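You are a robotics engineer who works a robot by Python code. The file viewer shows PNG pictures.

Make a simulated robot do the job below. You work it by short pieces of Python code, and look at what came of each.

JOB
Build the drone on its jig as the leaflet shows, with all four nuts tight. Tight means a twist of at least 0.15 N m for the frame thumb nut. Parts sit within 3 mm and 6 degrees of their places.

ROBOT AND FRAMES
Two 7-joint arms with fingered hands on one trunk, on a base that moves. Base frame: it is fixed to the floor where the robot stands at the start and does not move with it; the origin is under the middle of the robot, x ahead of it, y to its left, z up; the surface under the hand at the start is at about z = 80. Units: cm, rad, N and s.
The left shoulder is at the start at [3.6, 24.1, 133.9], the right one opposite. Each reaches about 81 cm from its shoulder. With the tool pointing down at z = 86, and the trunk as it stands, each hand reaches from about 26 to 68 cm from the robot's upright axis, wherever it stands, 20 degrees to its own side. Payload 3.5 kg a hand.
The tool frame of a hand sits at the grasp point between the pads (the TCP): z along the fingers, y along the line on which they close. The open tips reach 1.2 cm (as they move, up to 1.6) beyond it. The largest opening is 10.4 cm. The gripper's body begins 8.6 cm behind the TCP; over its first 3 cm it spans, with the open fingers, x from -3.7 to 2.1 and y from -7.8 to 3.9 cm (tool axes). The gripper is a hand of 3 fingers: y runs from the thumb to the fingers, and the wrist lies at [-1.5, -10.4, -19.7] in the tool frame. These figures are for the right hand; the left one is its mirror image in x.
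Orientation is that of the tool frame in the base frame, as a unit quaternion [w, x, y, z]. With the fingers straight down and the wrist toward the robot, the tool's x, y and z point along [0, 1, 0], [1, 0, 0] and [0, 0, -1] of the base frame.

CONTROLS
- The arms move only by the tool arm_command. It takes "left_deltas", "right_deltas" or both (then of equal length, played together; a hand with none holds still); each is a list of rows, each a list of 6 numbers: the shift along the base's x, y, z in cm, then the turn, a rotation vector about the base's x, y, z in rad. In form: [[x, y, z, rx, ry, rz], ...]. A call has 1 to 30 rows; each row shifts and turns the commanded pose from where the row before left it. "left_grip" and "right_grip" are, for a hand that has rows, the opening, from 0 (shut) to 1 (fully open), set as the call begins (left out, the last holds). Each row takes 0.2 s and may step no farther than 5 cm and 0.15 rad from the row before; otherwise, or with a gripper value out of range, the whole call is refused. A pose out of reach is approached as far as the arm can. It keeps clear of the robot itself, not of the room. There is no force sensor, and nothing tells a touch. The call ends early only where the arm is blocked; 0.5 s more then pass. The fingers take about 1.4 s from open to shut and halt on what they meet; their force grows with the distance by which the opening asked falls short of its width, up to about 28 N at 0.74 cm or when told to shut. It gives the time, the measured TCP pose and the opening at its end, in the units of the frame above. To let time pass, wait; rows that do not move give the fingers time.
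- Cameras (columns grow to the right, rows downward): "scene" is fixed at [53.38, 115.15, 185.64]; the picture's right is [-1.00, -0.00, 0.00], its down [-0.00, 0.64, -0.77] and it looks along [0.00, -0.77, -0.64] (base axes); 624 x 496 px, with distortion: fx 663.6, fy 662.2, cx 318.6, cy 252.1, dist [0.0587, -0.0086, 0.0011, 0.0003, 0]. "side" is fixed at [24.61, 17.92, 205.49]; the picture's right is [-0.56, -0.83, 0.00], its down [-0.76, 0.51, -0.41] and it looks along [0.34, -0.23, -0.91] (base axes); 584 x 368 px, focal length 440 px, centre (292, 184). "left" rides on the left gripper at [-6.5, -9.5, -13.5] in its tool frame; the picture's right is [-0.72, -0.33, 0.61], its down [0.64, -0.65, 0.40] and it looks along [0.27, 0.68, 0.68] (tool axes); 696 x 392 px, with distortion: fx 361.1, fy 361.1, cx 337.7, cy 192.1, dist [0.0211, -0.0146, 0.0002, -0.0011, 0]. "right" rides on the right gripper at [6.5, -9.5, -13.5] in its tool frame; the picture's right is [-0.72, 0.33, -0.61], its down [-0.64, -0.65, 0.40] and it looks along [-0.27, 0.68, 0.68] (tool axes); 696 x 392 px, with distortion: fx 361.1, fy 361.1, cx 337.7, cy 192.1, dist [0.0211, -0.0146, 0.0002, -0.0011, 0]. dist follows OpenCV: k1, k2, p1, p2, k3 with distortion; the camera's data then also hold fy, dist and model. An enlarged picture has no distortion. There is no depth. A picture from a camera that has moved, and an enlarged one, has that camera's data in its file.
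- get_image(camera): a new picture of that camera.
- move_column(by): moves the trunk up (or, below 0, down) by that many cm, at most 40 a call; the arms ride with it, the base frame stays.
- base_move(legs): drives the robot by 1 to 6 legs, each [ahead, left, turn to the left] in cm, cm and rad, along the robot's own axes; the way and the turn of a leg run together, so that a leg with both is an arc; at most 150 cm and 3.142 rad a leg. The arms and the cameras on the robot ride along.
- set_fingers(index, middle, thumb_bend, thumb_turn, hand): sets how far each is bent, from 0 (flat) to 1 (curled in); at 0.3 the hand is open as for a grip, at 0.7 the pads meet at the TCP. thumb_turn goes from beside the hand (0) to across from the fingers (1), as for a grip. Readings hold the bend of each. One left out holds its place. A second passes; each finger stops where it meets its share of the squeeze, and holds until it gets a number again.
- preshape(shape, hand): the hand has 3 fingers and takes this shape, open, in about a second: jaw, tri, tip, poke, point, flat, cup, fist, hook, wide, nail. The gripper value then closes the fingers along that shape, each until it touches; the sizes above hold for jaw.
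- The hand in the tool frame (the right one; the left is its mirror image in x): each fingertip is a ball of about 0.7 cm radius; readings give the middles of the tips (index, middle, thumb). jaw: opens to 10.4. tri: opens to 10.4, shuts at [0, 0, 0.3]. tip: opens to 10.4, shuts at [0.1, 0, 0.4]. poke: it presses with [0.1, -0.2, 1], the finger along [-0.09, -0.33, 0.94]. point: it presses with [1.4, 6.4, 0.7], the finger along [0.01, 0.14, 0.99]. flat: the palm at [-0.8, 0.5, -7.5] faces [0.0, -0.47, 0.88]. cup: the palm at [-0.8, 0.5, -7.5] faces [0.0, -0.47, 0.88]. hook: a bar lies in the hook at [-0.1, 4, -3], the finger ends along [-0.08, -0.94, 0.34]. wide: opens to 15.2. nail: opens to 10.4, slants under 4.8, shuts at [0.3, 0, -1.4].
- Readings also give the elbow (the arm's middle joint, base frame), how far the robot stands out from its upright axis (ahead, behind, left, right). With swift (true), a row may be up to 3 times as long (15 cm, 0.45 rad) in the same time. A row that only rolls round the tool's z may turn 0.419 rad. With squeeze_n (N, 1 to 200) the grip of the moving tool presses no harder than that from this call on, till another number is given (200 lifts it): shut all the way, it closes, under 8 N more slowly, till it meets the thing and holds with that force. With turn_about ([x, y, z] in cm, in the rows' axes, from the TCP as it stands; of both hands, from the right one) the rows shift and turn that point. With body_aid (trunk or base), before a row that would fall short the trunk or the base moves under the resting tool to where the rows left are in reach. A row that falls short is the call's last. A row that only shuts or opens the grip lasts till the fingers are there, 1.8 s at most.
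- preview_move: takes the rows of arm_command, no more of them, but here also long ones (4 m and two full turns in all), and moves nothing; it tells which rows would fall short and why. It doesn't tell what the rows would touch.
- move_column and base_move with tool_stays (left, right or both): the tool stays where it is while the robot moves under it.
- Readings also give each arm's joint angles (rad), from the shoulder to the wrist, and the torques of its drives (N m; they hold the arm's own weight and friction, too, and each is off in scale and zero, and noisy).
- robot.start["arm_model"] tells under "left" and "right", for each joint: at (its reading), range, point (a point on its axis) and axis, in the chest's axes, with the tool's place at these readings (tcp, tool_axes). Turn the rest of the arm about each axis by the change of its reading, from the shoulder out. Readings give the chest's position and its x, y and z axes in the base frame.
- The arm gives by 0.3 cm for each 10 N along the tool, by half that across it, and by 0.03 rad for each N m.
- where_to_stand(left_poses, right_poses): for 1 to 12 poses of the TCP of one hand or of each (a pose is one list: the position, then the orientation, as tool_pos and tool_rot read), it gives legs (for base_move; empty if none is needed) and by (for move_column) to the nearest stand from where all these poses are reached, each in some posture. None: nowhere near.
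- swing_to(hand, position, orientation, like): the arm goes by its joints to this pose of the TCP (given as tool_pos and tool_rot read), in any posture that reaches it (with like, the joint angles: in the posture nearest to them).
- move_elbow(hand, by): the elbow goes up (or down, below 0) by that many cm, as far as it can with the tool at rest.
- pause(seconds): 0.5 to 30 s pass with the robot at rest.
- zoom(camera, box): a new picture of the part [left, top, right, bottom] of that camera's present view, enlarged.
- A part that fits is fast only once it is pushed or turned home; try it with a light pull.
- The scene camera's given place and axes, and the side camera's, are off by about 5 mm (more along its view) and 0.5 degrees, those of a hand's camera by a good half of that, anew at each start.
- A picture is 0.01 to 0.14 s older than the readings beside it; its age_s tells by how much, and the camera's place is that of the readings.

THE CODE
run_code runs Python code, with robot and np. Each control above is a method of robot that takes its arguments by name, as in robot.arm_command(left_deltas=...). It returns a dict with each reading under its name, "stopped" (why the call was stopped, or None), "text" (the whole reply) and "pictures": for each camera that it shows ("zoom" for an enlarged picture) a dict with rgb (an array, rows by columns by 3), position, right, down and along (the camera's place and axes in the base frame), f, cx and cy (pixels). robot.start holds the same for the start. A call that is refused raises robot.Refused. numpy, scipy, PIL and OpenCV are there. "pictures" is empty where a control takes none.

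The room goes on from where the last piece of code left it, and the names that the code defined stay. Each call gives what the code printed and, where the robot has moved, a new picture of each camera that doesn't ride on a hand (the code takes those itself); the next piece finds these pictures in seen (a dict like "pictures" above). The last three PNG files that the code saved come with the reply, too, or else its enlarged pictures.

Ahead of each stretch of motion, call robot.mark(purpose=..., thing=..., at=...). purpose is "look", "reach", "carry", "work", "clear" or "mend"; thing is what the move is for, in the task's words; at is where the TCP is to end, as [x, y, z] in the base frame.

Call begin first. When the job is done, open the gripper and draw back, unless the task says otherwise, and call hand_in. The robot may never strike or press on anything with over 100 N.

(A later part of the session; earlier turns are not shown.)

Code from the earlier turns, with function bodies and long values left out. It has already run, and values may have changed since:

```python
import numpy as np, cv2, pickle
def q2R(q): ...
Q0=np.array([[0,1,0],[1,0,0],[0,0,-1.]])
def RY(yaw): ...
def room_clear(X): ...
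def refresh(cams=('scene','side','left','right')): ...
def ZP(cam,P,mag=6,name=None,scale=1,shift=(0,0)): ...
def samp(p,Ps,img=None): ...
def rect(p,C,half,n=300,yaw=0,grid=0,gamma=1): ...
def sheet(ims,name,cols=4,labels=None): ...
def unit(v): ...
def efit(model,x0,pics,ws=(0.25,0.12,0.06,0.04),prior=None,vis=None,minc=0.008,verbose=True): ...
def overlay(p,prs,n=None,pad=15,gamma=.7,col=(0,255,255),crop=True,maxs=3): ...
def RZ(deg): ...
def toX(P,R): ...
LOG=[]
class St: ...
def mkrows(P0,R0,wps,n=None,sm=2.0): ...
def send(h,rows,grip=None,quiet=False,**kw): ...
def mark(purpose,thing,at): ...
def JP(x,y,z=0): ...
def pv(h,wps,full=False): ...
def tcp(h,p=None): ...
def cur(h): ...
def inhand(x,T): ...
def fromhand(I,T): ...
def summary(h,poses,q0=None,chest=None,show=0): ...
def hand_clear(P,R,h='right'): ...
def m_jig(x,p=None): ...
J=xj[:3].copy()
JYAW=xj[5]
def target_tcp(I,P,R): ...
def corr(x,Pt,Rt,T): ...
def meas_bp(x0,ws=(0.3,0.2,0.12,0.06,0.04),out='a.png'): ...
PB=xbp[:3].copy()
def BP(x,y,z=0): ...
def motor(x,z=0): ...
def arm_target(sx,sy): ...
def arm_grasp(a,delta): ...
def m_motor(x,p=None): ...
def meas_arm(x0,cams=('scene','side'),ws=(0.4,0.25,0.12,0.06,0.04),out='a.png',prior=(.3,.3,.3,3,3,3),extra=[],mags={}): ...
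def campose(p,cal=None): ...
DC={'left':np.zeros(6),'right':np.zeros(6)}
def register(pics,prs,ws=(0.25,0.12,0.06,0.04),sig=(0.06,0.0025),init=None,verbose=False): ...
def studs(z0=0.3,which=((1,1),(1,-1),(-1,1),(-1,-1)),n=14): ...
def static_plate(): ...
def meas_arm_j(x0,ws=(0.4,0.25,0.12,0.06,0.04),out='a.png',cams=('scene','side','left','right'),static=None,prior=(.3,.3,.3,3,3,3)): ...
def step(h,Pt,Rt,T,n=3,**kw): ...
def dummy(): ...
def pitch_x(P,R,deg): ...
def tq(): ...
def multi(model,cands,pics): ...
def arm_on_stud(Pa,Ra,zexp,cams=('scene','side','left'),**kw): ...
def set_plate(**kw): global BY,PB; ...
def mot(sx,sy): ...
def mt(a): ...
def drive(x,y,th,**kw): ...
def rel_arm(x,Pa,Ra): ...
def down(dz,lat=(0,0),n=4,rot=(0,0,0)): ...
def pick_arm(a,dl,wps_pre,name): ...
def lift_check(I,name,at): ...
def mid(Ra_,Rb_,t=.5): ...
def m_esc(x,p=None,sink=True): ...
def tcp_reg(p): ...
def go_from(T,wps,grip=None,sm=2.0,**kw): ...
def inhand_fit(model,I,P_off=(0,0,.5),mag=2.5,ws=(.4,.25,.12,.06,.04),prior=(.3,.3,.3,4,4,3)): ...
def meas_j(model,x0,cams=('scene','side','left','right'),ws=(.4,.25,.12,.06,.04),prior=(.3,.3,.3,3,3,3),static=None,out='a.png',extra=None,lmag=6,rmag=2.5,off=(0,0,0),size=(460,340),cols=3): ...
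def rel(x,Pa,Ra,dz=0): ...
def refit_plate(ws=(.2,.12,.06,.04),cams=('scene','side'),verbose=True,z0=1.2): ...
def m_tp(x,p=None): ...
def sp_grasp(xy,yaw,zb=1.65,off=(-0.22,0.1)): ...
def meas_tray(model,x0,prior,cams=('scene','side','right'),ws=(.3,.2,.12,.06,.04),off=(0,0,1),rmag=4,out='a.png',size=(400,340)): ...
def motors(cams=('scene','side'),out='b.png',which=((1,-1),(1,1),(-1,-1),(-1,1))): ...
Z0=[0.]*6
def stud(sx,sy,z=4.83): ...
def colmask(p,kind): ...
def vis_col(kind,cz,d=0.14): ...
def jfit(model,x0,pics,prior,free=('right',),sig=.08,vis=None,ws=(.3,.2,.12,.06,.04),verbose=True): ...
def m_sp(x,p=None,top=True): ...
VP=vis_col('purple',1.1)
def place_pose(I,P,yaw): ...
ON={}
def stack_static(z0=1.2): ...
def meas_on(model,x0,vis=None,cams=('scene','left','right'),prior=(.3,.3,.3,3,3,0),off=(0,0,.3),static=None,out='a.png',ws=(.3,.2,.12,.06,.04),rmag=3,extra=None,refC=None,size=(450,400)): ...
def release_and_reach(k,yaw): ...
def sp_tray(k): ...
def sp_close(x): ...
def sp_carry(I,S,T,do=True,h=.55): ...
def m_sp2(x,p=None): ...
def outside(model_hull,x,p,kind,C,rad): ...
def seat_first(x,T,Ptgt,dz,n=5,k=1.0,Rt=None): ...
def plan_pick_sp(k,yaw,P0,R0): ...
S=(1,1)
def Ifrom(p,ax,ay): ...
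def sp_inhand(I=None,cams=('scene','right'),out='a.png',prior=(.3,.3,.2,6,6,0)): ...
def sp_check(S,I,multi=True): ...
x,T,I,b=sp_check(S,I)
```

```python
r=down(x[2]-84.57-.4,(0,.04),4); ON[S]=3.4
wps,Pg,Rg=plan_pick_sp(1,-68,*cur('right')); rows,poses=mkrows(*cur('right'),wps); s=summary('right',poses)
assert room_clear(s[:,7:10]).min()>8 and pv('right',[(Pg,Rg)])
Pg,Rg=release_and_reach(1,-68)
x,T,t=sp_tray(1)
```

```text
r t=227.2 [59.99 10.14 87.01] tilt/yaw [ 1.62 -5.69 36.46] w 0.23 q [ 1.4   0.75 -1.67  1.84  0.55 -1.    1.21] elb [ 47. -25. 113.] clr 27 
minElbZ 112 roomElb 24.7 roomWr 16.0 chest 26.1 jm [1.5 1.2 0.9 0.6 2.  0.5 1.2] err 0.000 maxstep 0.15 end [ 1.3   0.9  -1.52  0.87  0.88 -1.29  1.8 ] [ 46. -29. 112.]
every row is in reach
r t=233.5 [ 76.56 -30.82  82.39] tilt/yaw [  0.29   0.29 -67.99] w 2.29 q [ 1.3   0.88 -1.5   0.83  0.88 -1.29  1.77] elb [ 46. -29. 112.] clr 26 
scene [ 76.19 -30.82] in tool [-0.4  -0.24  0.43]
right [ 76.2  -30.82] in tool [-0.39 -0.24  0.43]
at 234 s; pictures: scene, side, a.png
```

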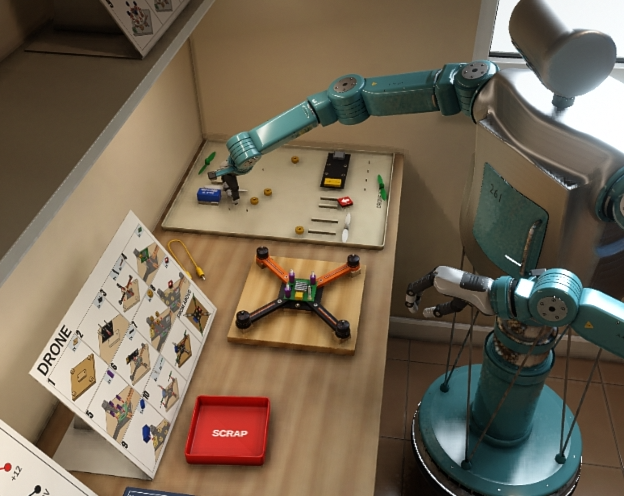

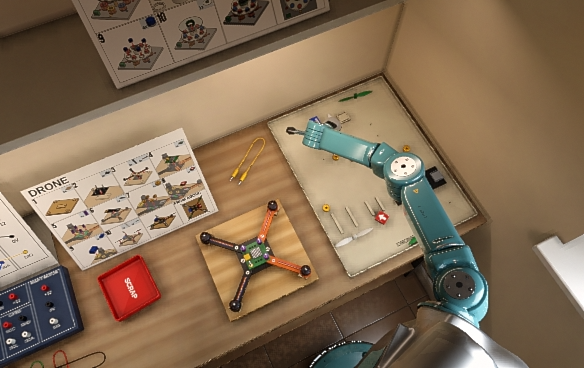

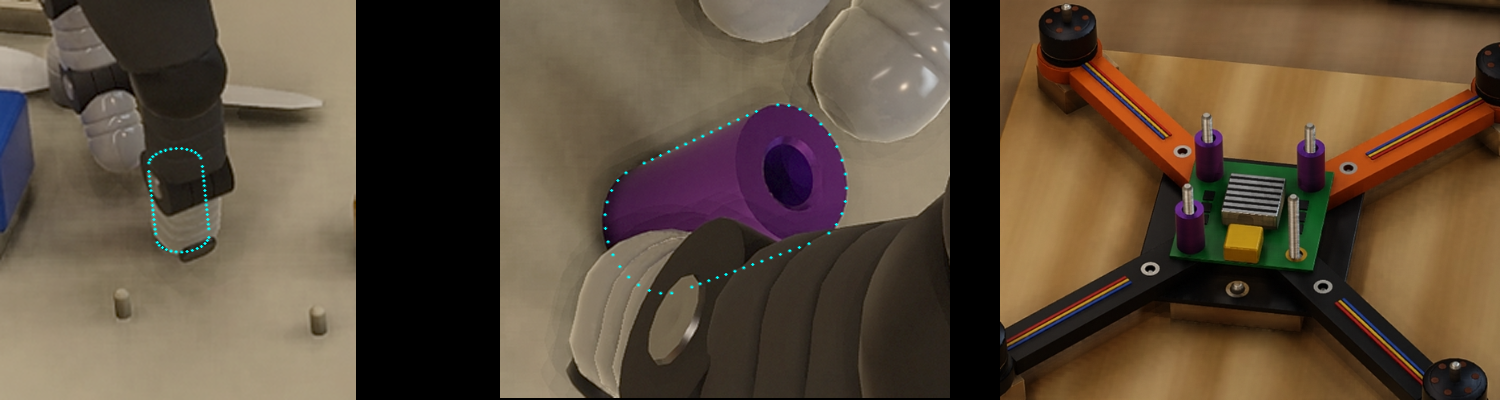

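```python
d=T[1]@np.array([-0.33,-0.3,0]); r=send('right',[[float(d[0]*k),float(d[1]*k),0,0,0,0] for k in(.6,.4)])
x,T,t=sp_tray(1)
if abs(t[0]+.05)<.16:
    I,x,T=sp_close(x)
    set_plate(cams=('scene','side'),z0=3.4)
    S=(-1,1); sp_carry(I,S,T,False)
```

```text
r t=234.2 [ 75.96 -30.63  82.41] tilt/yaw [  0.32   0.18 -67.99] w 2.29 q [ 1.3   0.9  -1.5   0.88  0.87 -1.3   1.8 ] elb [ 46. -29. 112.] clr 26 
scene [ 76.16 -30.8 ] in tool [0.04 0.1  0.36]
right [ 76.09 -30.71] in tool [ 0.01 -0.01  0.36]
0.14 [[0.61, 1.0, 0.47], [-1.11, 0.55, 0.26], [-0.11, -1.0, 0.28]]
[  76.08  -30.73   80.42    2.74    3.66 -157.74] [0.    0.002]
[  76.04  -30.38   80.61    9.74    3.36 -157.74] [0. 0.]
[  75.99  -31.33   80.26   -6.31   -4.25 -157.74] [0.674 0.217]
[  76.01  -30.32   80.64    9.82    4.8  -157.75] [0. 0.]
[  76.08  -30.73   80.42    2.72    3.65 -157.74] [0.    0.002]
in hand [ 0.09 -0.29  1.55] axis [-0.013  0.174 -0.985]
plate [ 0.   -0.04  0.02  0.    0.   -0.13]
minElbZ 112 roomElb 23.0 roomWr 16.6 chest 22.3 jm [1.5 1.2 0.9 0.4 2.  0.5 1.2] err 0.000 maxstep 0.18 end [ 1.42  0.8  -1.66  2.07  0.45 -1.12  1.34] [ 47. -26. 113.]
[[ 76.1 -30.7  82.8]
 [ 75.9 -30.4  84.4]
 [ 75.3 -29.2  87.1]
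 [ 74.3 -27.1  90.1]
 [ 73.1 -24.7  91.6]
 [ 71.8 -22.   91.9]
 [ 70.5 -19.4  91.9]
 [ 69.2 -16.7  92. ]
 [ 67.9 -14.   92. ]
 [ 66.5 -11.4  92.1]
 [ 65.2  -8.7  92.1]
 [ 63.9  -6.   92.2]
 [ 62.6  -3.3  92.2]
 [ 61.3  -0.7  92.3]
 [ 60.    2.   92.3]
 [ 58.6   4.7  92.4]
 [ 57.4   7.3  92.1]
 [ 56.3   9.5  91.4]
 [ 55.7  10.6  90.7]
 [ 55.7  10.7  90.4]]
at 236 s; pictures: scene, side, a.png
```

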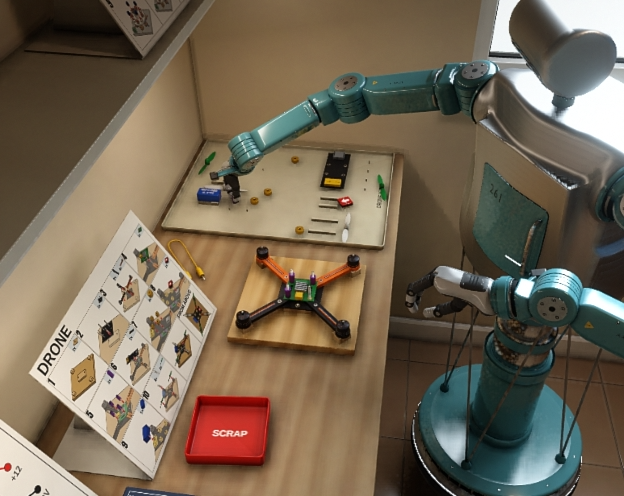

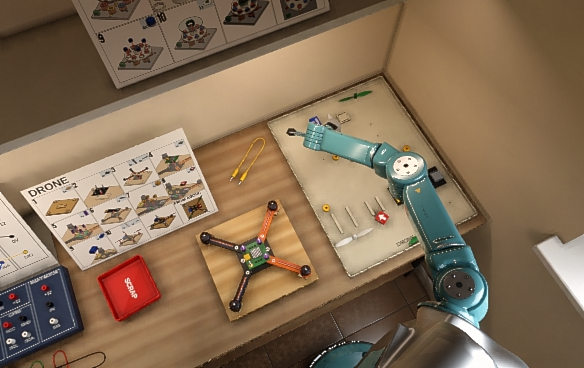

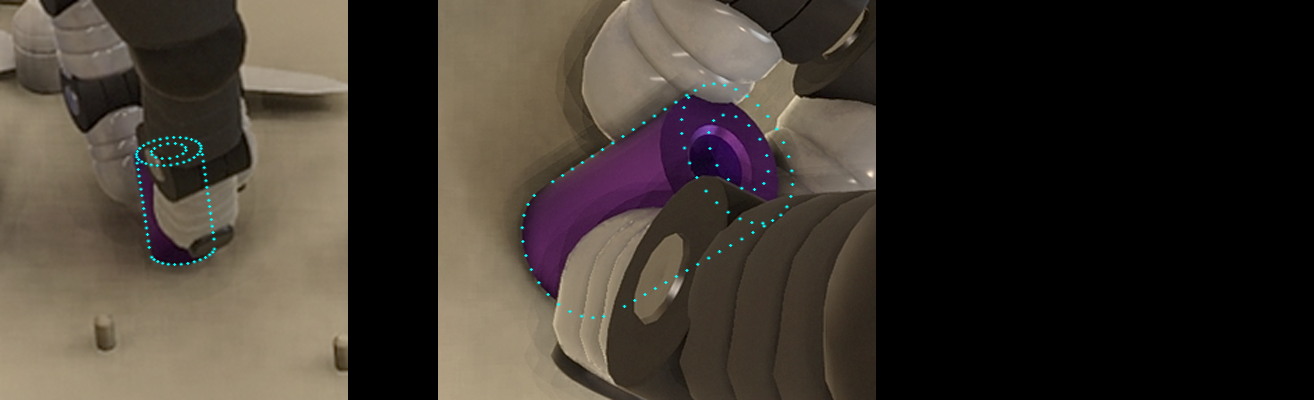

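```python
I=inhand(np.r_[76.08,-30.73,80.40,2.74,3.66,0],T); print(I[0].round(2),I[1][:,2].round(3))
sp_carry(I,S,T,h=.7); print(St.r['right_fingertips'])
x,T,I,b=sp_check(S,I)
```

```text
[-0.01  0.02  1.89] [ 0.038  0.064 -0.997]
minElbZ 112 roomElb 23.0 roomWr 16.6 chest 23.8 jm [1.5 1.2 1.  0.4 2.  0.5 1.2] err 0.000 maxstep 0.18 end [ 1.44  0.8  -1.6   2.02  0.66 -1.1   1.23] [ 47. -26. 114.]
r t=240.3 [55.43 10.75 90.9 ] tilt/yaw [ 4.1  -1.54 36.87] w 0.24 q [ 1.47  0.8  -1.63  2.03  0.66 -1.1   1.26] elb [ 48. -26. 114.] clr 28 
[[0.72, 1.05, 0.48], [-1.11, 0.55, 0.26], [0.12, -1.11, 0.34]]
fit [ 55.462  10.734  88.973   1.03   -0.103 104.591] sd [0.01  0.006 0.008 0.271 0.402 0.   ] ['scene 20/86', 'left 47/86', 'right 32/86']
off [-0.135 -0.049  0.683] tilt [ 1.  -0.1] inhand [-0.    0.01  1.99] [ 0.027  0.049 -0.998]
at 240 s; pictures: scene, side, a.png
```

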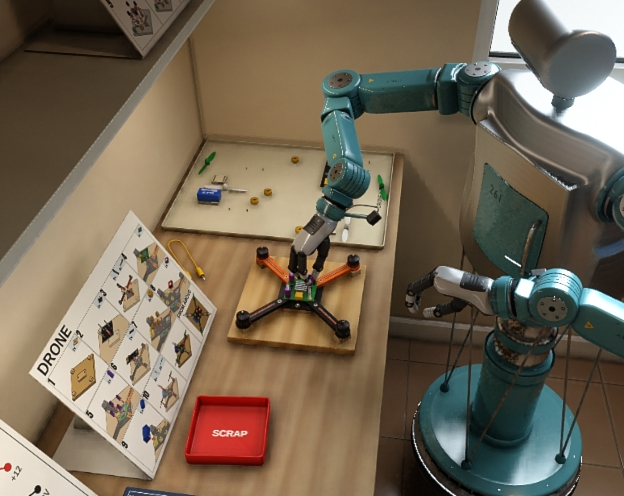

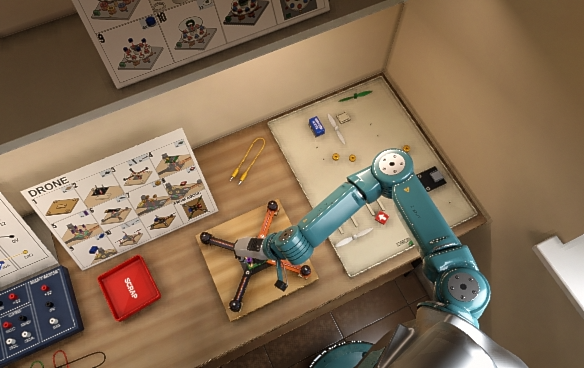

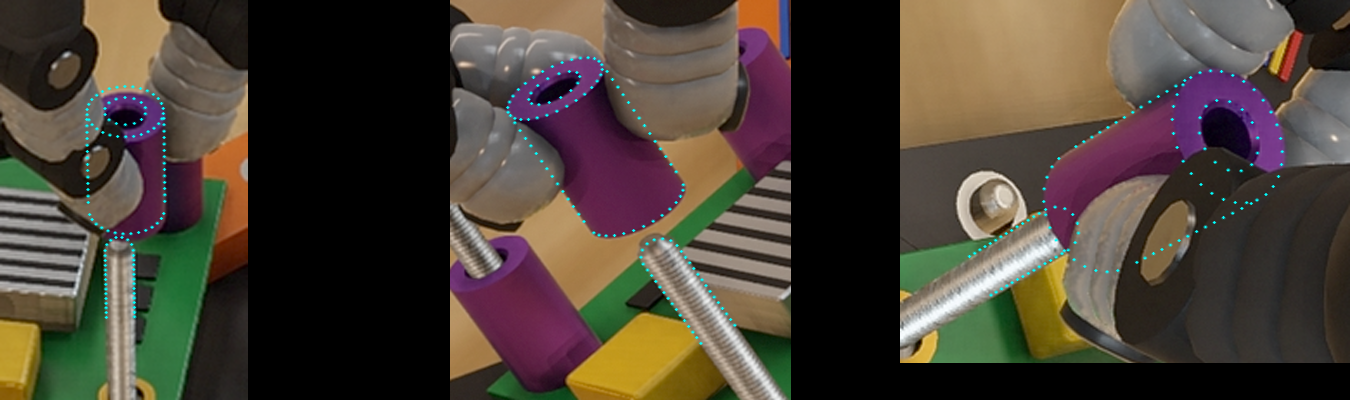

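```python
r=seat_first(x,T,stud(*S)+[0,.04,0],b[2]+.45,5)
x,T,I,b=sp_check(S,I)
```

```text
shift [0.139 0.125 0.002] rot [-1.   0.1 -0. ]
r t=241.7 [55.61 10.81 89.8 ] tilt/yaw [ 3.33 -1.54 36.72] w 0.24 q [ 1.45  0.78 -1.64  1.99  0.64 -1.09  1.25] elb [ 47. -25. 114.] clr 28 
fit [ 55.533  10.963  87.754   5.964  -1.783 104.481] sd [0.02  0.018 0.01  0.524 0.583 0.   ] ['scene 14/86', 'left 28/86', 'right 13/86']
[0.097, 0.001, 0.085, 0.048, 0.226, 0.001]
off [ 0.05   0.046 -0.573] tilt [-2.7  2.1] inhand [-0.11 -0.01  2.13] [ 0.041  0.11  -0.993]
at 242 s; pictures: scene, side, a.png
```

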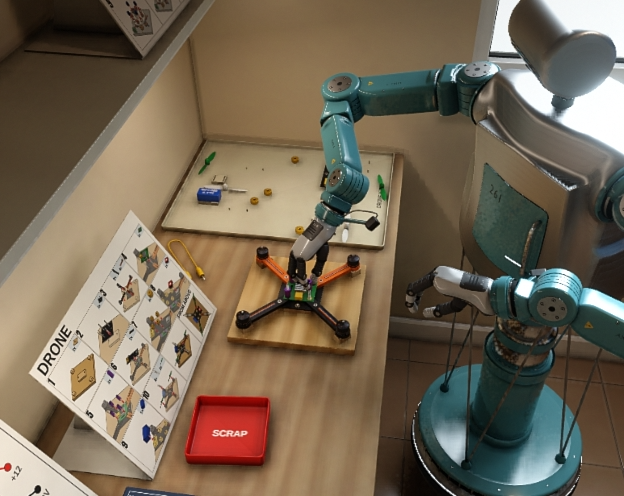

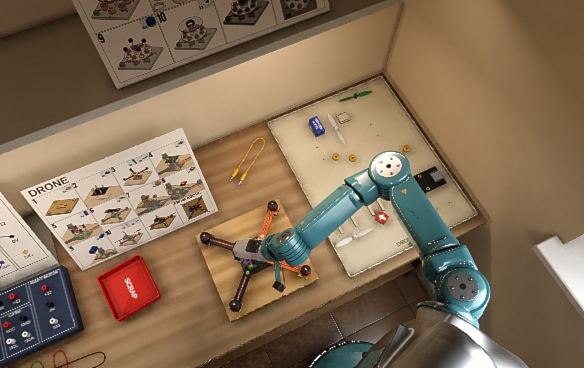

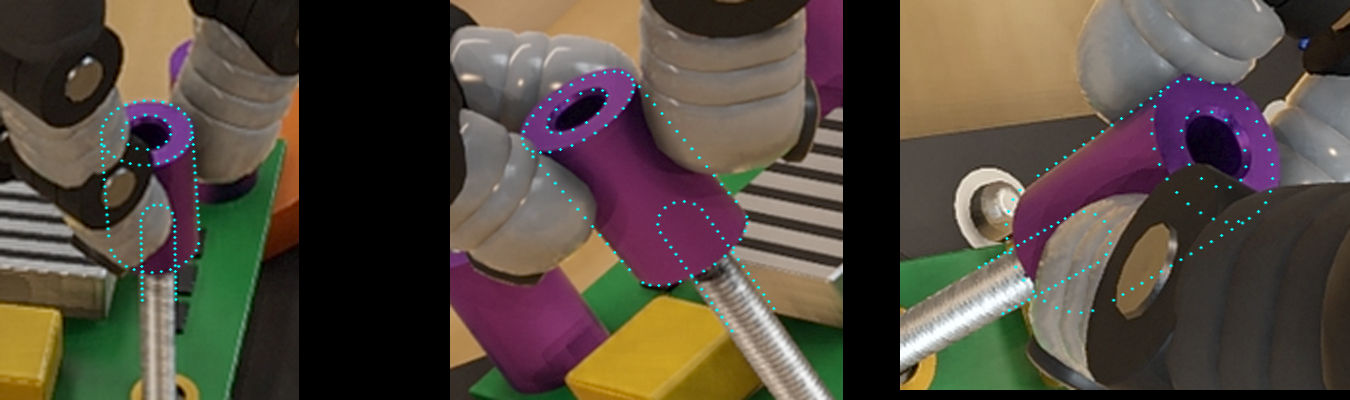

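```python
r=down(x[2]-84.57-.3,(-.06,-.02),4); ON[S]=3.4
set_plate(cams=('scene','side'),z0=3.4)
MOT=motors(which=((1,-1),(1,1),(-1,1),(-1,-1)))
a=ZP('left',PB+[0,0,2],6,'a.png',1)
```

```text
r t=242.9 [55.42 11.01 86.82] tilt/yaw [ 3.33 -1.54 36.72] w 0.11 q [ 1.38  0.76 -1.65  1.95  0.57 -1.05  1.27] elb [ 47. -25. 112.] clr 26 
plate [ 0.02  0.01  0.02  0.    0.   -0.62]
(1, -1) [66.73 -3.82 84.35] vs jig: ccw 0.21 radial 0.00 | vs plate: ccw 0.35 radial 0.00
(1, 1) [69.48 17.26 84.36] vs jig: ccw 0.27 radial -0.01 | vs plate: ccw 0.44 radial -0.03
(-1, 1) [48.61 20.06 84.35] vs jig: ccw 0.09 radial -0.02 | vs plate: ccw 0.27 radial -0.02
(-1, -1) [45.61 -0.87 84.36] vs jig: ccw 0.03 radial -0.02 | vs plate: ccw 0.19 radial 0.00
at 243 s; pictures: scene, side, b.png, a.png
```

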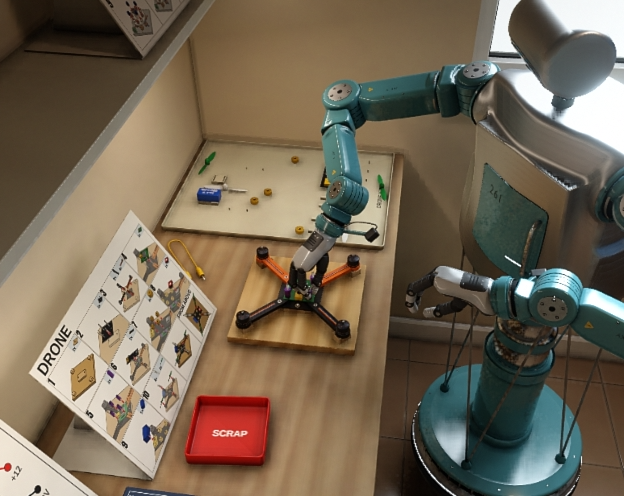

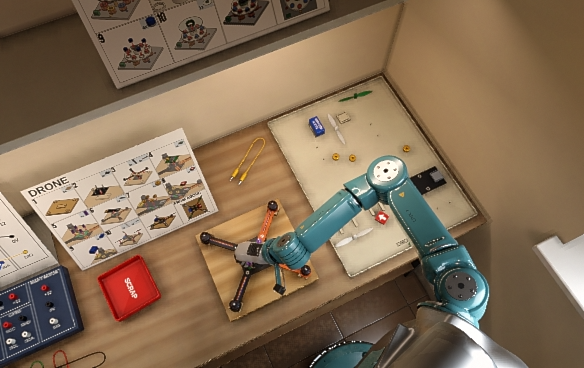

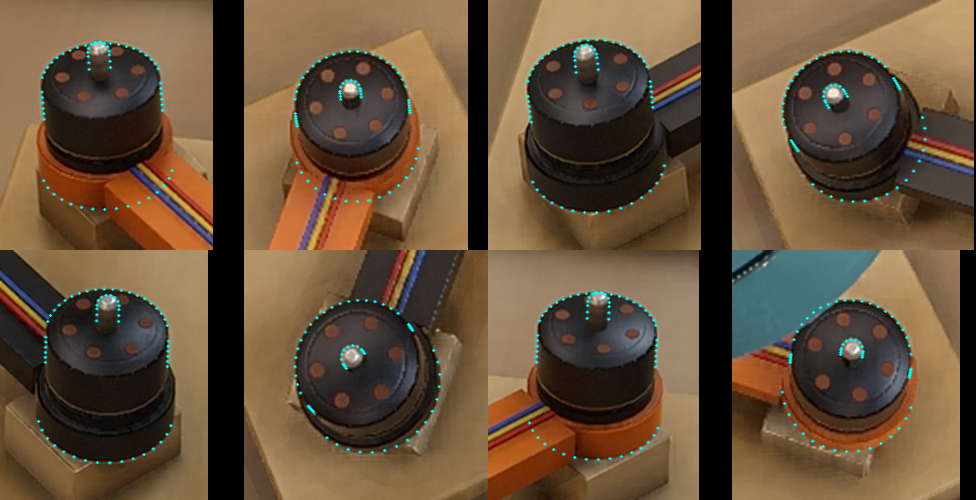

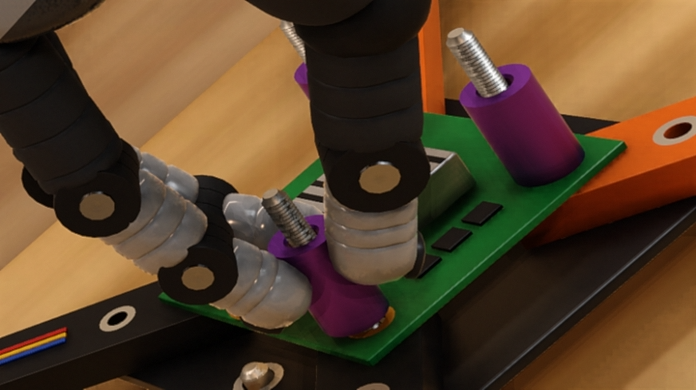

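```python
for i,(t,r) in enumerate(LOG[:26]):
    print(i,t,round(r['time_s'],1),r['right_shape'],r['right_tool_pos'],toX(np.zeros(3),q2R(r['right_tool_rot'])@Q0.T)[3:].round(1),r['right_width'],r['right_fingertips'])
refresh(('scene','side')); T0=np.array([48.62,-45.17,81.39])
p1=ZP('side',T0,6); p2=ZP('scene',T0,6)
sheet([rect(p1,T0,10,600,-8.4,1),rect(p2,T0,10,600,-8.4,1)],'a.png',2)
sheet([p1['rgb'],p2['rgb']],'b.png',2)
```

```text
0  3.0 jaw [56.03, -27.82, 117.98] [ 0.1 -0.1 -2.8] 7.43 [[0.61, 4.38, 0.4], [-1.13, 4.44, 0.35], [-0.01, -4.45, 0.31]]
1  6.1 jaw [56.0, -27.92, 97.98] [ 0.2 -0.2 -3.2] 7.43 [[0.61, 4.38, 0.4], [-1.13, 4.44, 0.35], [-0.01, -4.45, 0.31]]
2  7.8 jaw [72.28, -6.81, 97.95] [ 0.3 -0.  17.1] 7.43 [[0.61, 4.38, 0.4], [-1.13, 4.44, 0.35], [-0.01, -4.45, 0.31]]
3  8.8 tip [72.3, -6.79, 97.95] [ 0.3 -0.  17.1] 9.55 [[-0.04, 5.74, 0.29], [-0.94, -0.29, -4.46], [0.03, -5.86, 0.21]]
4  12.5 tip [75.39, -52.36, 89.49] [  4.    0.8 -34.7] 9.3 [[-0.01, 4.84, 0.56], [-0.88, -0.41, -4.68], [-0.02, -5.26, 0.33]]
5 arm 14.0 tip [75.47, -52.34, 85.07] [  4.    0.8 -34.7] 9.3 [[-0.01, 4.84, 0.56], [-0.88, -0.41, -4.68], [-0.02, -5.26, 0.33]]
6 arm 15.6 tip [75.45, -52.35, 85.05] [  4.    0.8 -34.7] 8.1 [[0.14, 4.41, 0.62], [-0.94, -0.45, -5.24], [-0.02, -3.99, 0.39]]
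7 arm 17.1 tip [75.42, -52.3, 88.31] [  4.    0.9 -34.7] 2.0 [[-0.06, 1.82, 0.41], [-0.92, -0.43, -4.81], [0.05, -1.77, 0.35]]
8  18.5 jaw [75.43, -52.3, 88.3] [  4.1   0.8 -34.8] 9.27 [[0.38, 5.16, 0.51], [-1.14, 5.23, 0.47], [0.01, -5.53, 0.32]]
9  19.9 fingers [75.43, -52.3, 88.31] [  4.1   0.8 -34.8] 11.28 [[0.87, 8.01, -0.93], [-1.15, 7.96, -0.2], [-0.01, -4.72, 0.3]]
10 arm 23.3 fingers [73.16, -47.92, 83.42] [4.9 3.9 2.1] 12.9 [[0.93, 8.26, -1.02], [-1.11, 8.61, -0.4], [0.24, -6.26, -0.04]]
11 arm 24.5 jaw [74.79, -48.02, 83.27] [4.9 0.3 2.3] 9.63 [[0.6, 5.86, 0.15], [-1.15, 5.87, 0.39], [-0.02, -6.02, 0.15]]
12 arm 30.4 jaw [74.84, -47.65, 81.64] [-0.2 -0.2  2.1] 9.57 [[0.6, 5.86, 0.15], [-1.15, 5.87, 0.39], [-0.02, -6.02, 0.15]]
13 arm 38.1 jaw [74.76, -47.73, 81.38] [-0.1 -0.4  2.4] 9.43 [[0.62, 5.44, 0.47], [-1.14, 5.49, 0.4], [0.01, -5.21, 0.46]]
14 arm 39.9 jaw [74.89, -47.82, 83.31] [-0.2  0.1  2.3] 3.32 [[0.48, 1.88, 0.16], [-1.14, 2.19, 0.24], [0.09, -0.72, -0.21]]
15 arm 43.0 jaw [74.88, -47.77, 83.91] [-0.2 -0.   2.2] 0.56 [[0.7, 0.89, 0.37], [-1.08, 0.39, 0.15], [0.1, 0.11, -0.09]]
16 arm 44.7 jaw [74.84, -46.44, 93.91] [-0.2  0.1  2.2] 0.0 [[0.58, 0.47, 0.3], [-1.1, 0.26, 0.32], [-0.01, -0.39, 0.28]]
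17  48.0 jaw [75.74, -49.15, 92.97] [ -27.4  -53.5 -117.1] 0.0 [[0.77, 0.5, 0.37], [-1.09, 0.21, 0.35], [0.0, -0.14, 0.15]]
18 arm 51.2 jaw [77.04, -50.98, 83.11] [ -27.1  -53.6 -117. ] 9.64 [[0.56, 5.73, 0.31], [-1.1, 5.97, 0.38], [-0.02, -5.93, 0.15]]
19 arm 55.4 jaw [77.07, -51.01, 83.12] [ -27.1  -53.6 -117. ] 5.86 [[0.6, 4.65, 0.44], [-1.15, 3.38, 0.33], [-0.03, -2.83, 0.32]]
20 arm 57.0 jaw [76.94, -51.18, 84.62] [ -27.1  -53.6 -117. ] 5.65 [[0.71, 4.46, 0.41], [-1.15, 3.38, 0.33], [-0.05, -2.83, 0.29]]
21 arm 63.1 jaw [56.41, 9.31, 88.2] [48.3 38.1 35.7] 5.84 [[0.6, 4.65, 0.46], [-1.19, 3.41, 0.27], [-0.14, -2.84, 0.38]]
22 arm 64.4 jaw [56.02, 9.13, 87.26] [52.5 39.8 37.1] 5.84 [[0.6, 4.65, 0.46], [-1.19, 3.41, 0.27], [-0.14, -2.84, 0.38]]
23 arm 66.0 jaw [56.16, 9.33, 86.12] [52.5 39.7 37.1] 5.68 [[0.59, 4.54, 0.37], [-1.05, 3.36, 0.28], [0.03, -2.8, 0.26]]
24 arm 69.6 jaw [57.15, 7.35, 93.11] [52.5 39.8 37.1] 9.63 [[0.54, 5.56, 0.4], [-1.11, 5.61, 0.38], [-0.02, -5.72, 0.18]]
25 arm 73.1 jaw [62.13, -31.03, 85.76] [ 0.   0.  82.3] 4.72 [[0.6, 3.02, 0.38], [-1.08, 3.07, 0.36], [0.06, -3.14, 0.35]]
at 243 s; pictures: a.png, b.png
```

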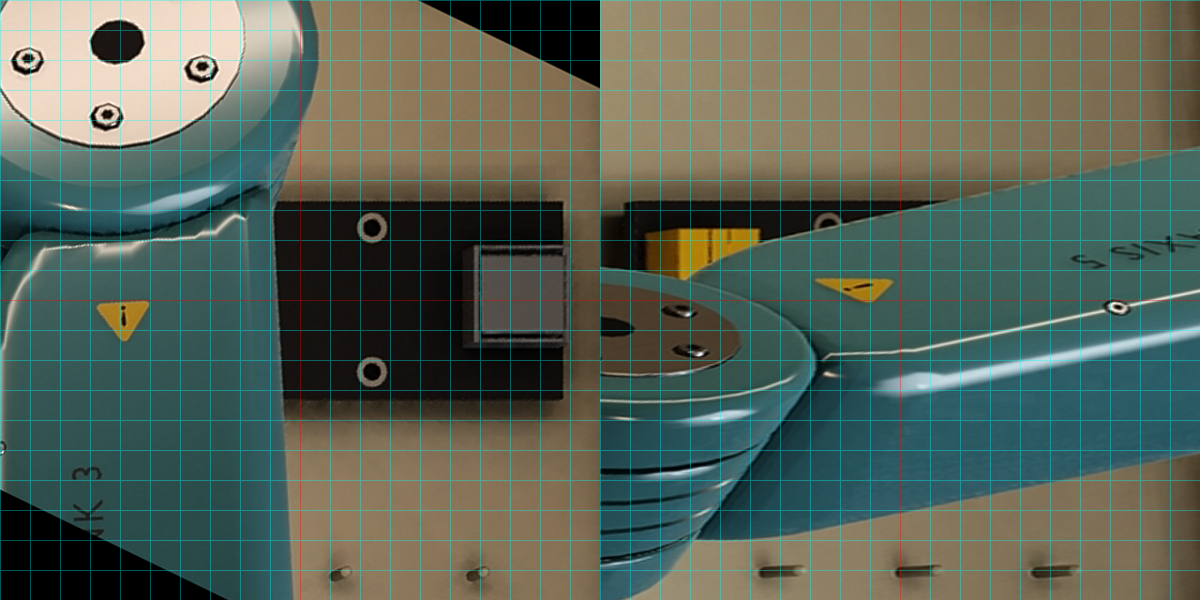

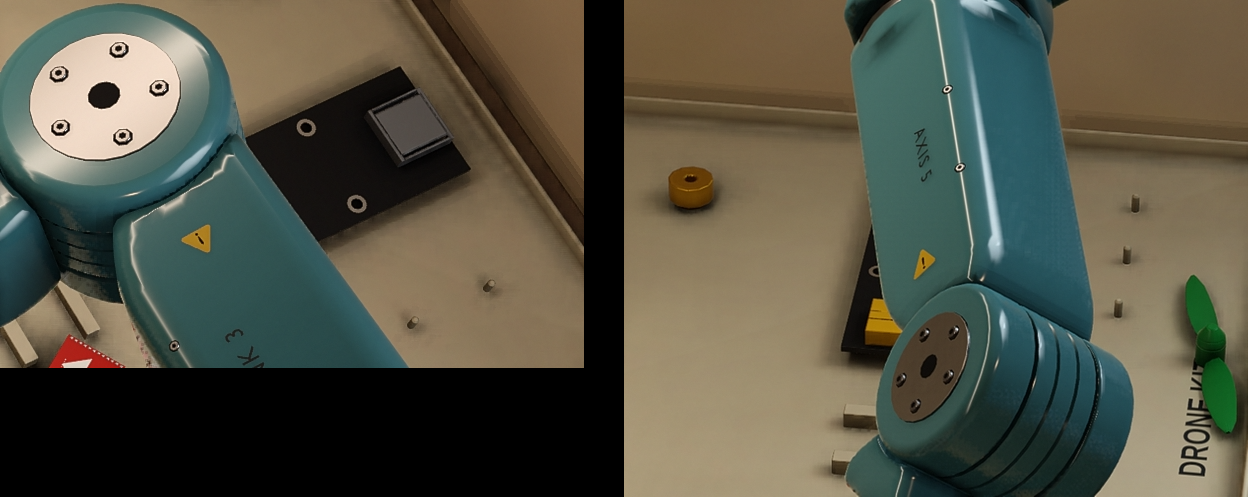

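```python
u=np.array([np.cos(np.radians(-53.4)),np.sin(np.radians(-53.4)),0]); Rn=RY(36.6)
ball=np.r_[MOT[(1,1)][:2],85.45]-u*(1.39+.7+.45); Pn=ball-Rn@[-1.1,1.75,.38]
P0,R0=cur('right'); up=np.r_[P0[:2],91.0]; d=unit(np.r_[(Pn-P0)[:2],0])
wps=[(up,R0,2.5),(up+d*4+[0,0,.3],mid(R0,Rn)),(Pn+[0,0,4]-d*1,Rn),(Pn+[0,0,2],Rn,2.5),(Pn,Rn,1.5)]
rows,poses=mkrows(P0,R0,wps); summary('right',poses); print(np.array([p for p,R in poses]).round(1))
mark('clear','spacer',P0); send('right',[Z0],grip=2.3/10.4,quiet=True)
mark('reach','rear arm (square it on its pin)',Pn); r=send('right',rows); print(r['right_fingertips'])
set_plate(cams=('scene','side'),z0=3.4)
MOT=motors(which=((1,-1),(1,1),(-1,1),(-1,-1)))
def gap(s):
    T=tcp('right'); P,R=cur('right'); tips=np.array(St.r['right_fingertips'])
    for PP,RR in(T,(P,R)):
        w=tips@RR.T+PP; print('gaps',(np.linalg.norm(w[:,:2]-MOT[s][:2],axis=1)-1.39-.7).round(2),'z',w[:,2].round(2))
gap((1,1))
sheet([ZP(c,np.r_[MOT[(1,1)][:2],85.5],m)['rgb'] for c,m in(('scene',6),('left',6),('right',2.5))],'a.png',3)
```

```text
minElbZ 112 roomElb 26.4 roomWr 19.6 chest 23.9 jm [1.5 0.8 0.9 0.5 1.9 0.9 1.7] err 0.000 maxstep 0.22 end [ 1.45  0.39 -1.63  1.22  0.9  -0.87  0.89] [ 48. -13. 112.]
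[[55.5 10.9 87.5]
 [55.6 11.  89.3]
 [56.9 12.  90.8]
 [59.7 14.2 90.9]
 [62.8 16.7 90.3]
 [65.  18.4 89. ]
 [65.8 19.1 87.4]
 [65.9 19.1 86.2]
 [65.9 19.1 85.8]]
r t=246.6 [66.08 18.98 85.82] tilt/yaw [-0.26  0.26 36.77] w 2.4 q [ 1.44  0.38 -1.62  1.2   0.91 -0.87  0.86] elb [ 48. -13. 112.] clr 26 
[[0.64, 1.94, 0.39], [-1.03, 1.89, 0.34], [0.03, -1.88, 0.34]]
plate [ 0.02  0.01  0.02  0.    0.   -0.51]
(1, -1) [66.72 -3.81 84.38] vs jig: ccw 0.21 radial -0.01 | vs plate: ccw 0.32 radial -0.01
(1, 1) [69.55 17.08 84.42] vs jig: ccw 0.09 radial -0.06 | vs plate: ccw 0.22 radial -0.08
(-1, 1) [48.61 20.06 84.35] vs jig: ccw 0.08 radial -0.03 | vs plate: ccw 0.24 radial -0.02
(-1, -1) [45.61 -0.87 84.36] vs jig: ccw 0.03 radial -0.02 | vs plate: ccw 0.16 radial 0.00
gaps [2.21 0.54 3.06] z [85.49 85.54 85.56]
gaps [2.21 0.54 3.06] z [85.49 85.54 85.56]
at 247 s; pictures: scene, side, b.png
```

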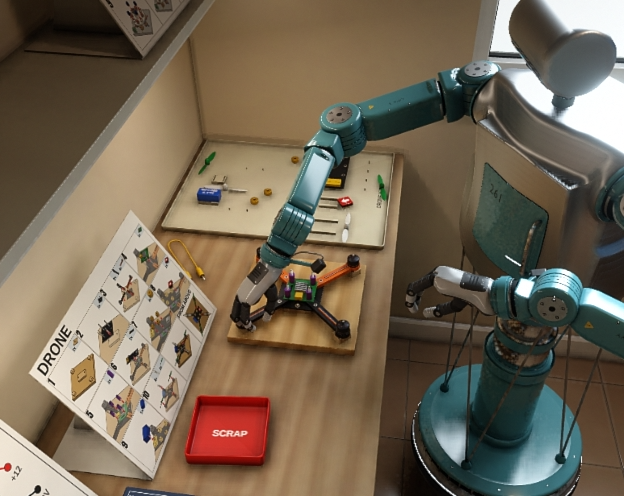

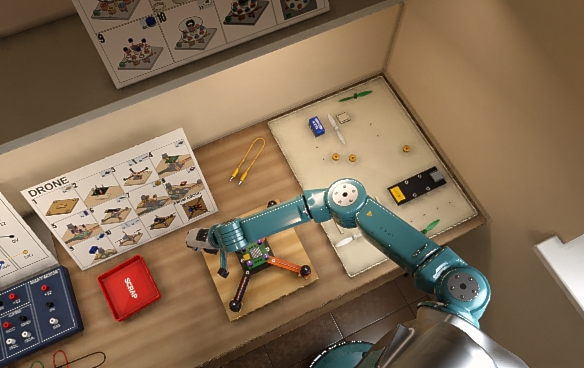

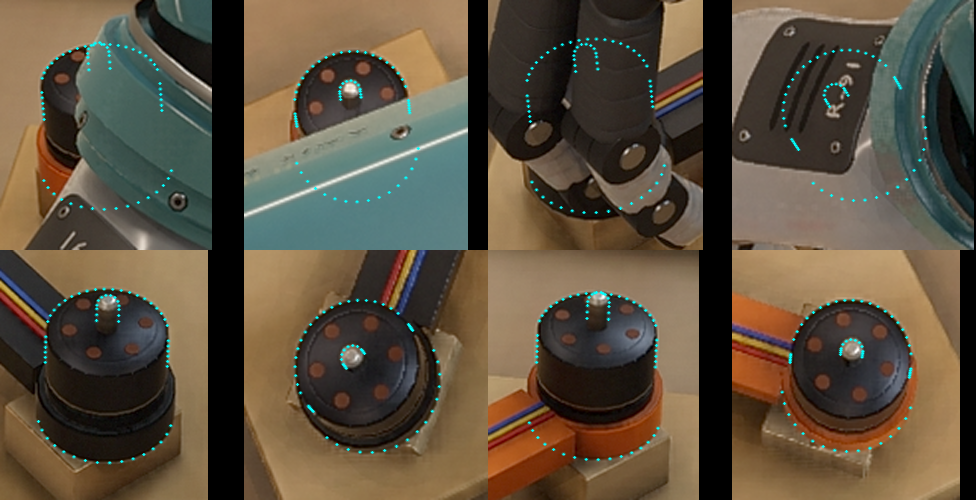

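```python
M0={(1,1):np.array([69.47,17.255,84.36]),(1,-1):np.array([66.73,-3.82,84.35])}
def motor_hand(s,x0,cams=('left','right')):
    refresh(cams); ims=[]; o=[]
    t=RZ(JYAW)@np.array([-s[1],s[0],0])/np.sqrt(2); a=15/np.sqrt(2); Pi=JP(s[0]*a,s[1]*a,0)
    for c in cams:
        p=ZP(c,x0+[0,0,1.3],6 if c!='right' else 2.5)
        if c in DC:
            ref=ZP(c,PB+[0,0,2.5],4 if c=='left' else 1.5); register([ref,p],stack_static(),ws=(.3,.2,.12,.06,.04),sig=(.08,.0025),verbose=True)
        x=efit(m_motor,np.r_[x0,0,0,0],[p],ws=(.3,.2,.12,.06,.04),prior=[.3,.3,0,0,0,0]); print(c,'ccw vs jig %.2f'%((x[:3]-Pi)@t)); o.append(x)
        ims.append(overlay(p,m_motor(x),(500,420),pad=70))
    sheet(ims,'c.png',3); return o
o=motor_hand((1,1),M0[(1,1)])
MOT[(1,1)]=M0[(1,1)]; gap((1,1))
```

```text
reg left [-0.103 -0.221 -0.109 -0.    -0.     0.003] 205 / 439
fit [69.747 17.169 84.36   0.     0.     0.   ] sd [0.014 0.009 0.    0.    0.    0.   ] ['left 36/62']
left ccw vs jig 0.04
reg right [0. 0. 0. 0. 0. 0.] 0 / 0
fit [69.509 17.321 84.36   0.     0.     0.   ] sd [0.022 0.011 0.    0.    0.    0.   ] ['right 11/62']
right ccw vs jig 0.30
gaps [2.02 0.35 2.97] z [85.49 85.54 85.56]
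gaps [2.02 0.35 2.97] z [85.49 85.54 85.56]
at 247 s; pictures: c.png
```

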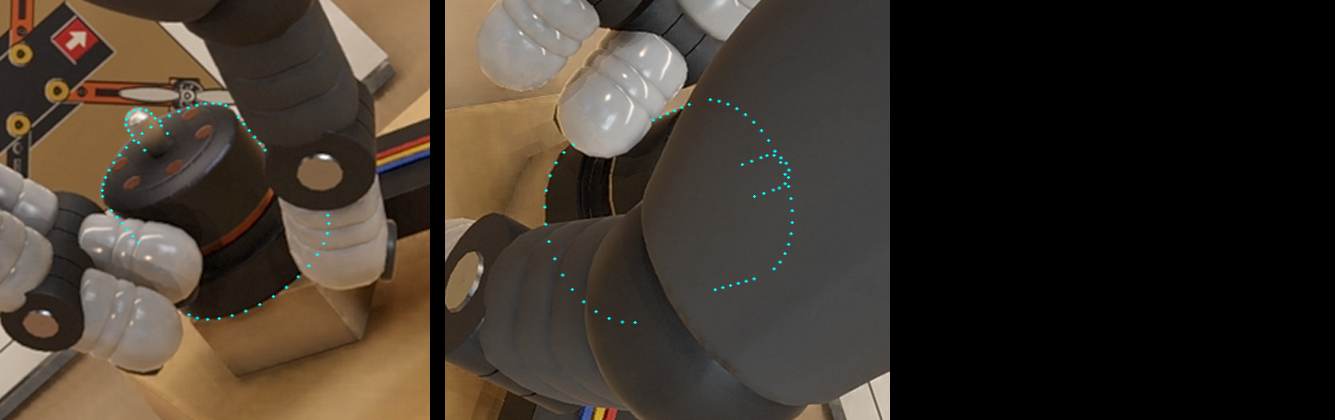

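```python
def beam(s,cam='scene',r0=7.5,r1=11.0):
    az=JYAW+np.degrees(np.arctan2(s[1],s[0])); e=RZ(az); C=np.r_[J[:2],84.42]+e[:,0]*(r0+r1)/2; refresh((cam,)); p=ZP(cam,C,6)
    rr=np.linspace(r0,r1,40); tt=np.linspace(-1.5,1.5,151); im=samp(p,np.r_[J[:2],84.42]+rr[:,None,None]*e[:,0]+tt[None,:,None]*e[:,1]).astype(float)
    y=np.maximum(np.minimum(im[...,0],im[...,1]*1.3)-2*im[...,2]-30,0)*(im[...,1]>.6*im[...,0])*(np.abs(tt)<.7)
    pos=(y**2*tt).sum(1)/((y**2).sum(1)+1e-6); ok=(y**2).sum(1)>500
    print(s,cam,'yellow wire ccw %.3f at r %.1f (n %d) -> motor %.2f'%(np.median(pos[ok]),rr[ok].mean(),ok.sum(),np.median(pos[ok])*11.6/(rr[ok].mean()-3.39))); return im.astype(np.uint8)
b0=beam((1,1)); beam((-1,1))
mark('work','rear arm (square it on its pin)',cur('right')[0]+u*.66)
r=send('right',[[float(u[0]*k),float(u[1]*k),0,0,0,0] for k in(.25,.25,.16)])
b1=beam((1,1)); gap((1,1))
sheet([cv2.resize(b,None,fx=4,fy=4) for b in(b0,b1)],'c.png',1)
```

```text
(1, 1) scene yellow wire ccw 0.077 at r 10.4 (n 15) -> motor 0.13
(-1, 1) scene yellow wire ccw 0.025 at r 9.2 (n 40) -> motor 0.05
r t=247.6 [66.47 18.63 85.74] tilt/yaw [-0.26  0.26 36.77] w 2.41 q [ 1.44  0.39 -1.62  1.2   0.92 -0.86  0.85] elb [ 48. -14. 112.] clr 26 
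(1, 1) scene yellow wire ccw -0.175 at r 10.5 (n 13) -> motor -0.29
gaps [ 1.48 -0.19  2.56] z [85.38 85.44 85.45]
gaps [ 1.48 -0.19  2.56] z [85.38 85.44 85.45]
at 248 s; pictures: scene, side, c.png
```

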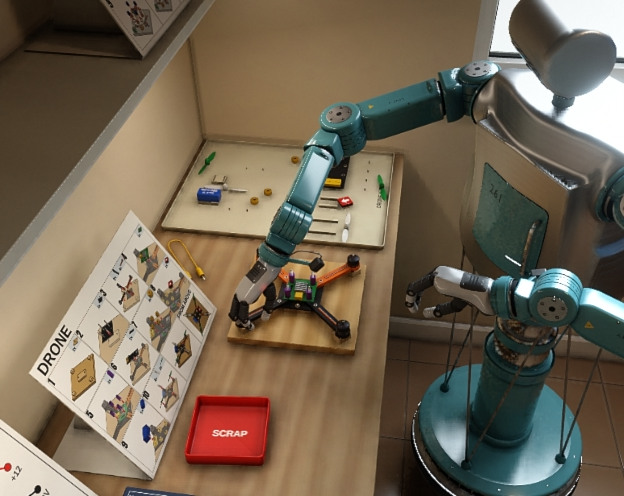

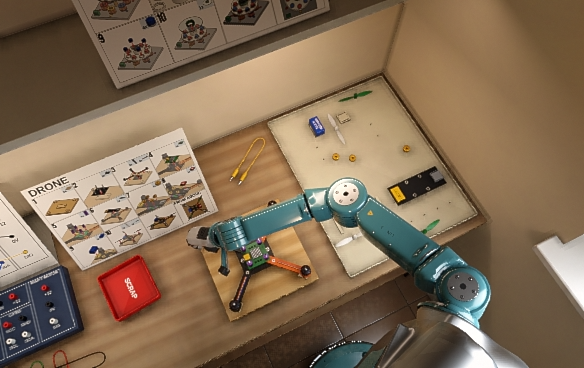

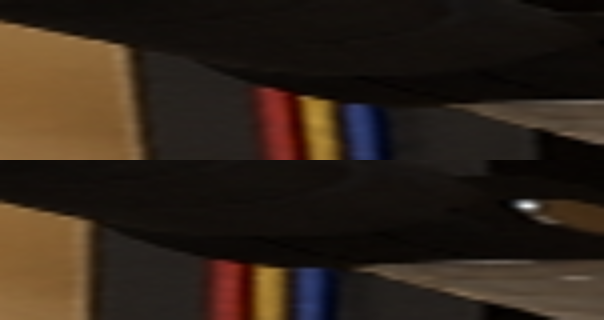

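```python
Rn=RY(36.6); Pn=np.r_[M0[(1,-1)][:2],85.45]-Rn@[-.25,.45,.38]
P0,R0=cur('right'); up=np.r_[(P0-u*.6)[:2],90.0]; d=unit(np.r_[(Pn-P0)[:2],0])
wps=[(P0-u*.6+[0,0,.5],R0,1.),(up,R0,2.5),(up+d*4+[0,0,1],Rn),(Pn+[0,0,5]-d*3,Rn),(Pn+[0,0,3],Rn,2.5),(Pn,Rn,1.5)]
rows,poses=mkrows(P0,R0,wps); summary('right',poses)
mark('reach','front arm (square it on its pin)',Pn); r=send('right',rows,grip=4.8/10.4); print(r['right_fingertips'])
set_plate(cams=('scene',),z0=3.4)
MOT=motors(which=((1,-1),(1,1),(-1,1),(-1,-1)))
MOT[(1,-1)]=M0[(1,-1)]; gap((1,-1))
o=motor_hand((1,-1),M0[(1,-1)])
```

```text
minElbZ 112 roomElb 24.8 roomWr 19.6 chest 26.1 jm [1.5 0.8 0.9 0.8 1.8 1.1 2.1] err 0.000 maxstep 0.13 end [ 1.4   1.07 -1.65  1.7   0.95 -0.71  0.7 ] [ 44. -33. 115.]
r t=250.6 [66.05 -3.85 85.77] tilt/yaw [-0.26  0.   36.77] w 4.71 q [ 1.41  1.07 -1.66  1.7   0.96 -0.71  0.71] elb [ 44. -33. 115.] clr 25 
[[0.65, 3.04, 0.48], [-1.05, 3.1, 0.32], [-0.01, -3.2, 0.31]]
plate [ 0.02  0.03  0.02  0.    0.   -0.55]
(1, -1) [66.74 -3.8  84.37] vs jig: ccw 0.22 radial -0.01 | vs plate: ccw 0.33 radial 0.01
(1, 1) [69.73 16.91 84.36] vs jig: ccw -0.15 radial -0.01 | vs plate: ccw -0.03 radial -0.05
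(-1, 1) [48.61 20.06 84.35] vs jig: ccw 0.09 radial -0.03 | vs plate: ccw 0.26 radial -0.04
(-1, -1) [45.61 -0.87 84.36] vs jig: ccw 0.03 radial -0.02 | vs plate: ccw 0.19 radial 0.01
gaps [0.56 0.54 1.7 ] z [85.19 85.35 85.37]
gaps [0.56 0.54 1.7 ] z [85.19 85.35 85.37]
reg left [-0.09  -0.061 -0.367  0.005 -0.003  0.008] 217 / 457
fit [66.898 -4.018 84.35   0.     0.     0.   ] sd [0.018 0.016 0.    0.    0.    0.   ] ['left 37/62']
left ccw vs jig 0.22
reg right [-0.099 -0.144  0.194  0.001  0.002  0.002] 103 / 166
fit [66.635 -3.579 84.35   0.     0.     0.   ] sd [0.01  0.007 0.    0.    0.    0.   ] ['right 39/62']
right ccw vs jig 0.27
at 251 s; pictures: scene, side, b.png, c.png
```

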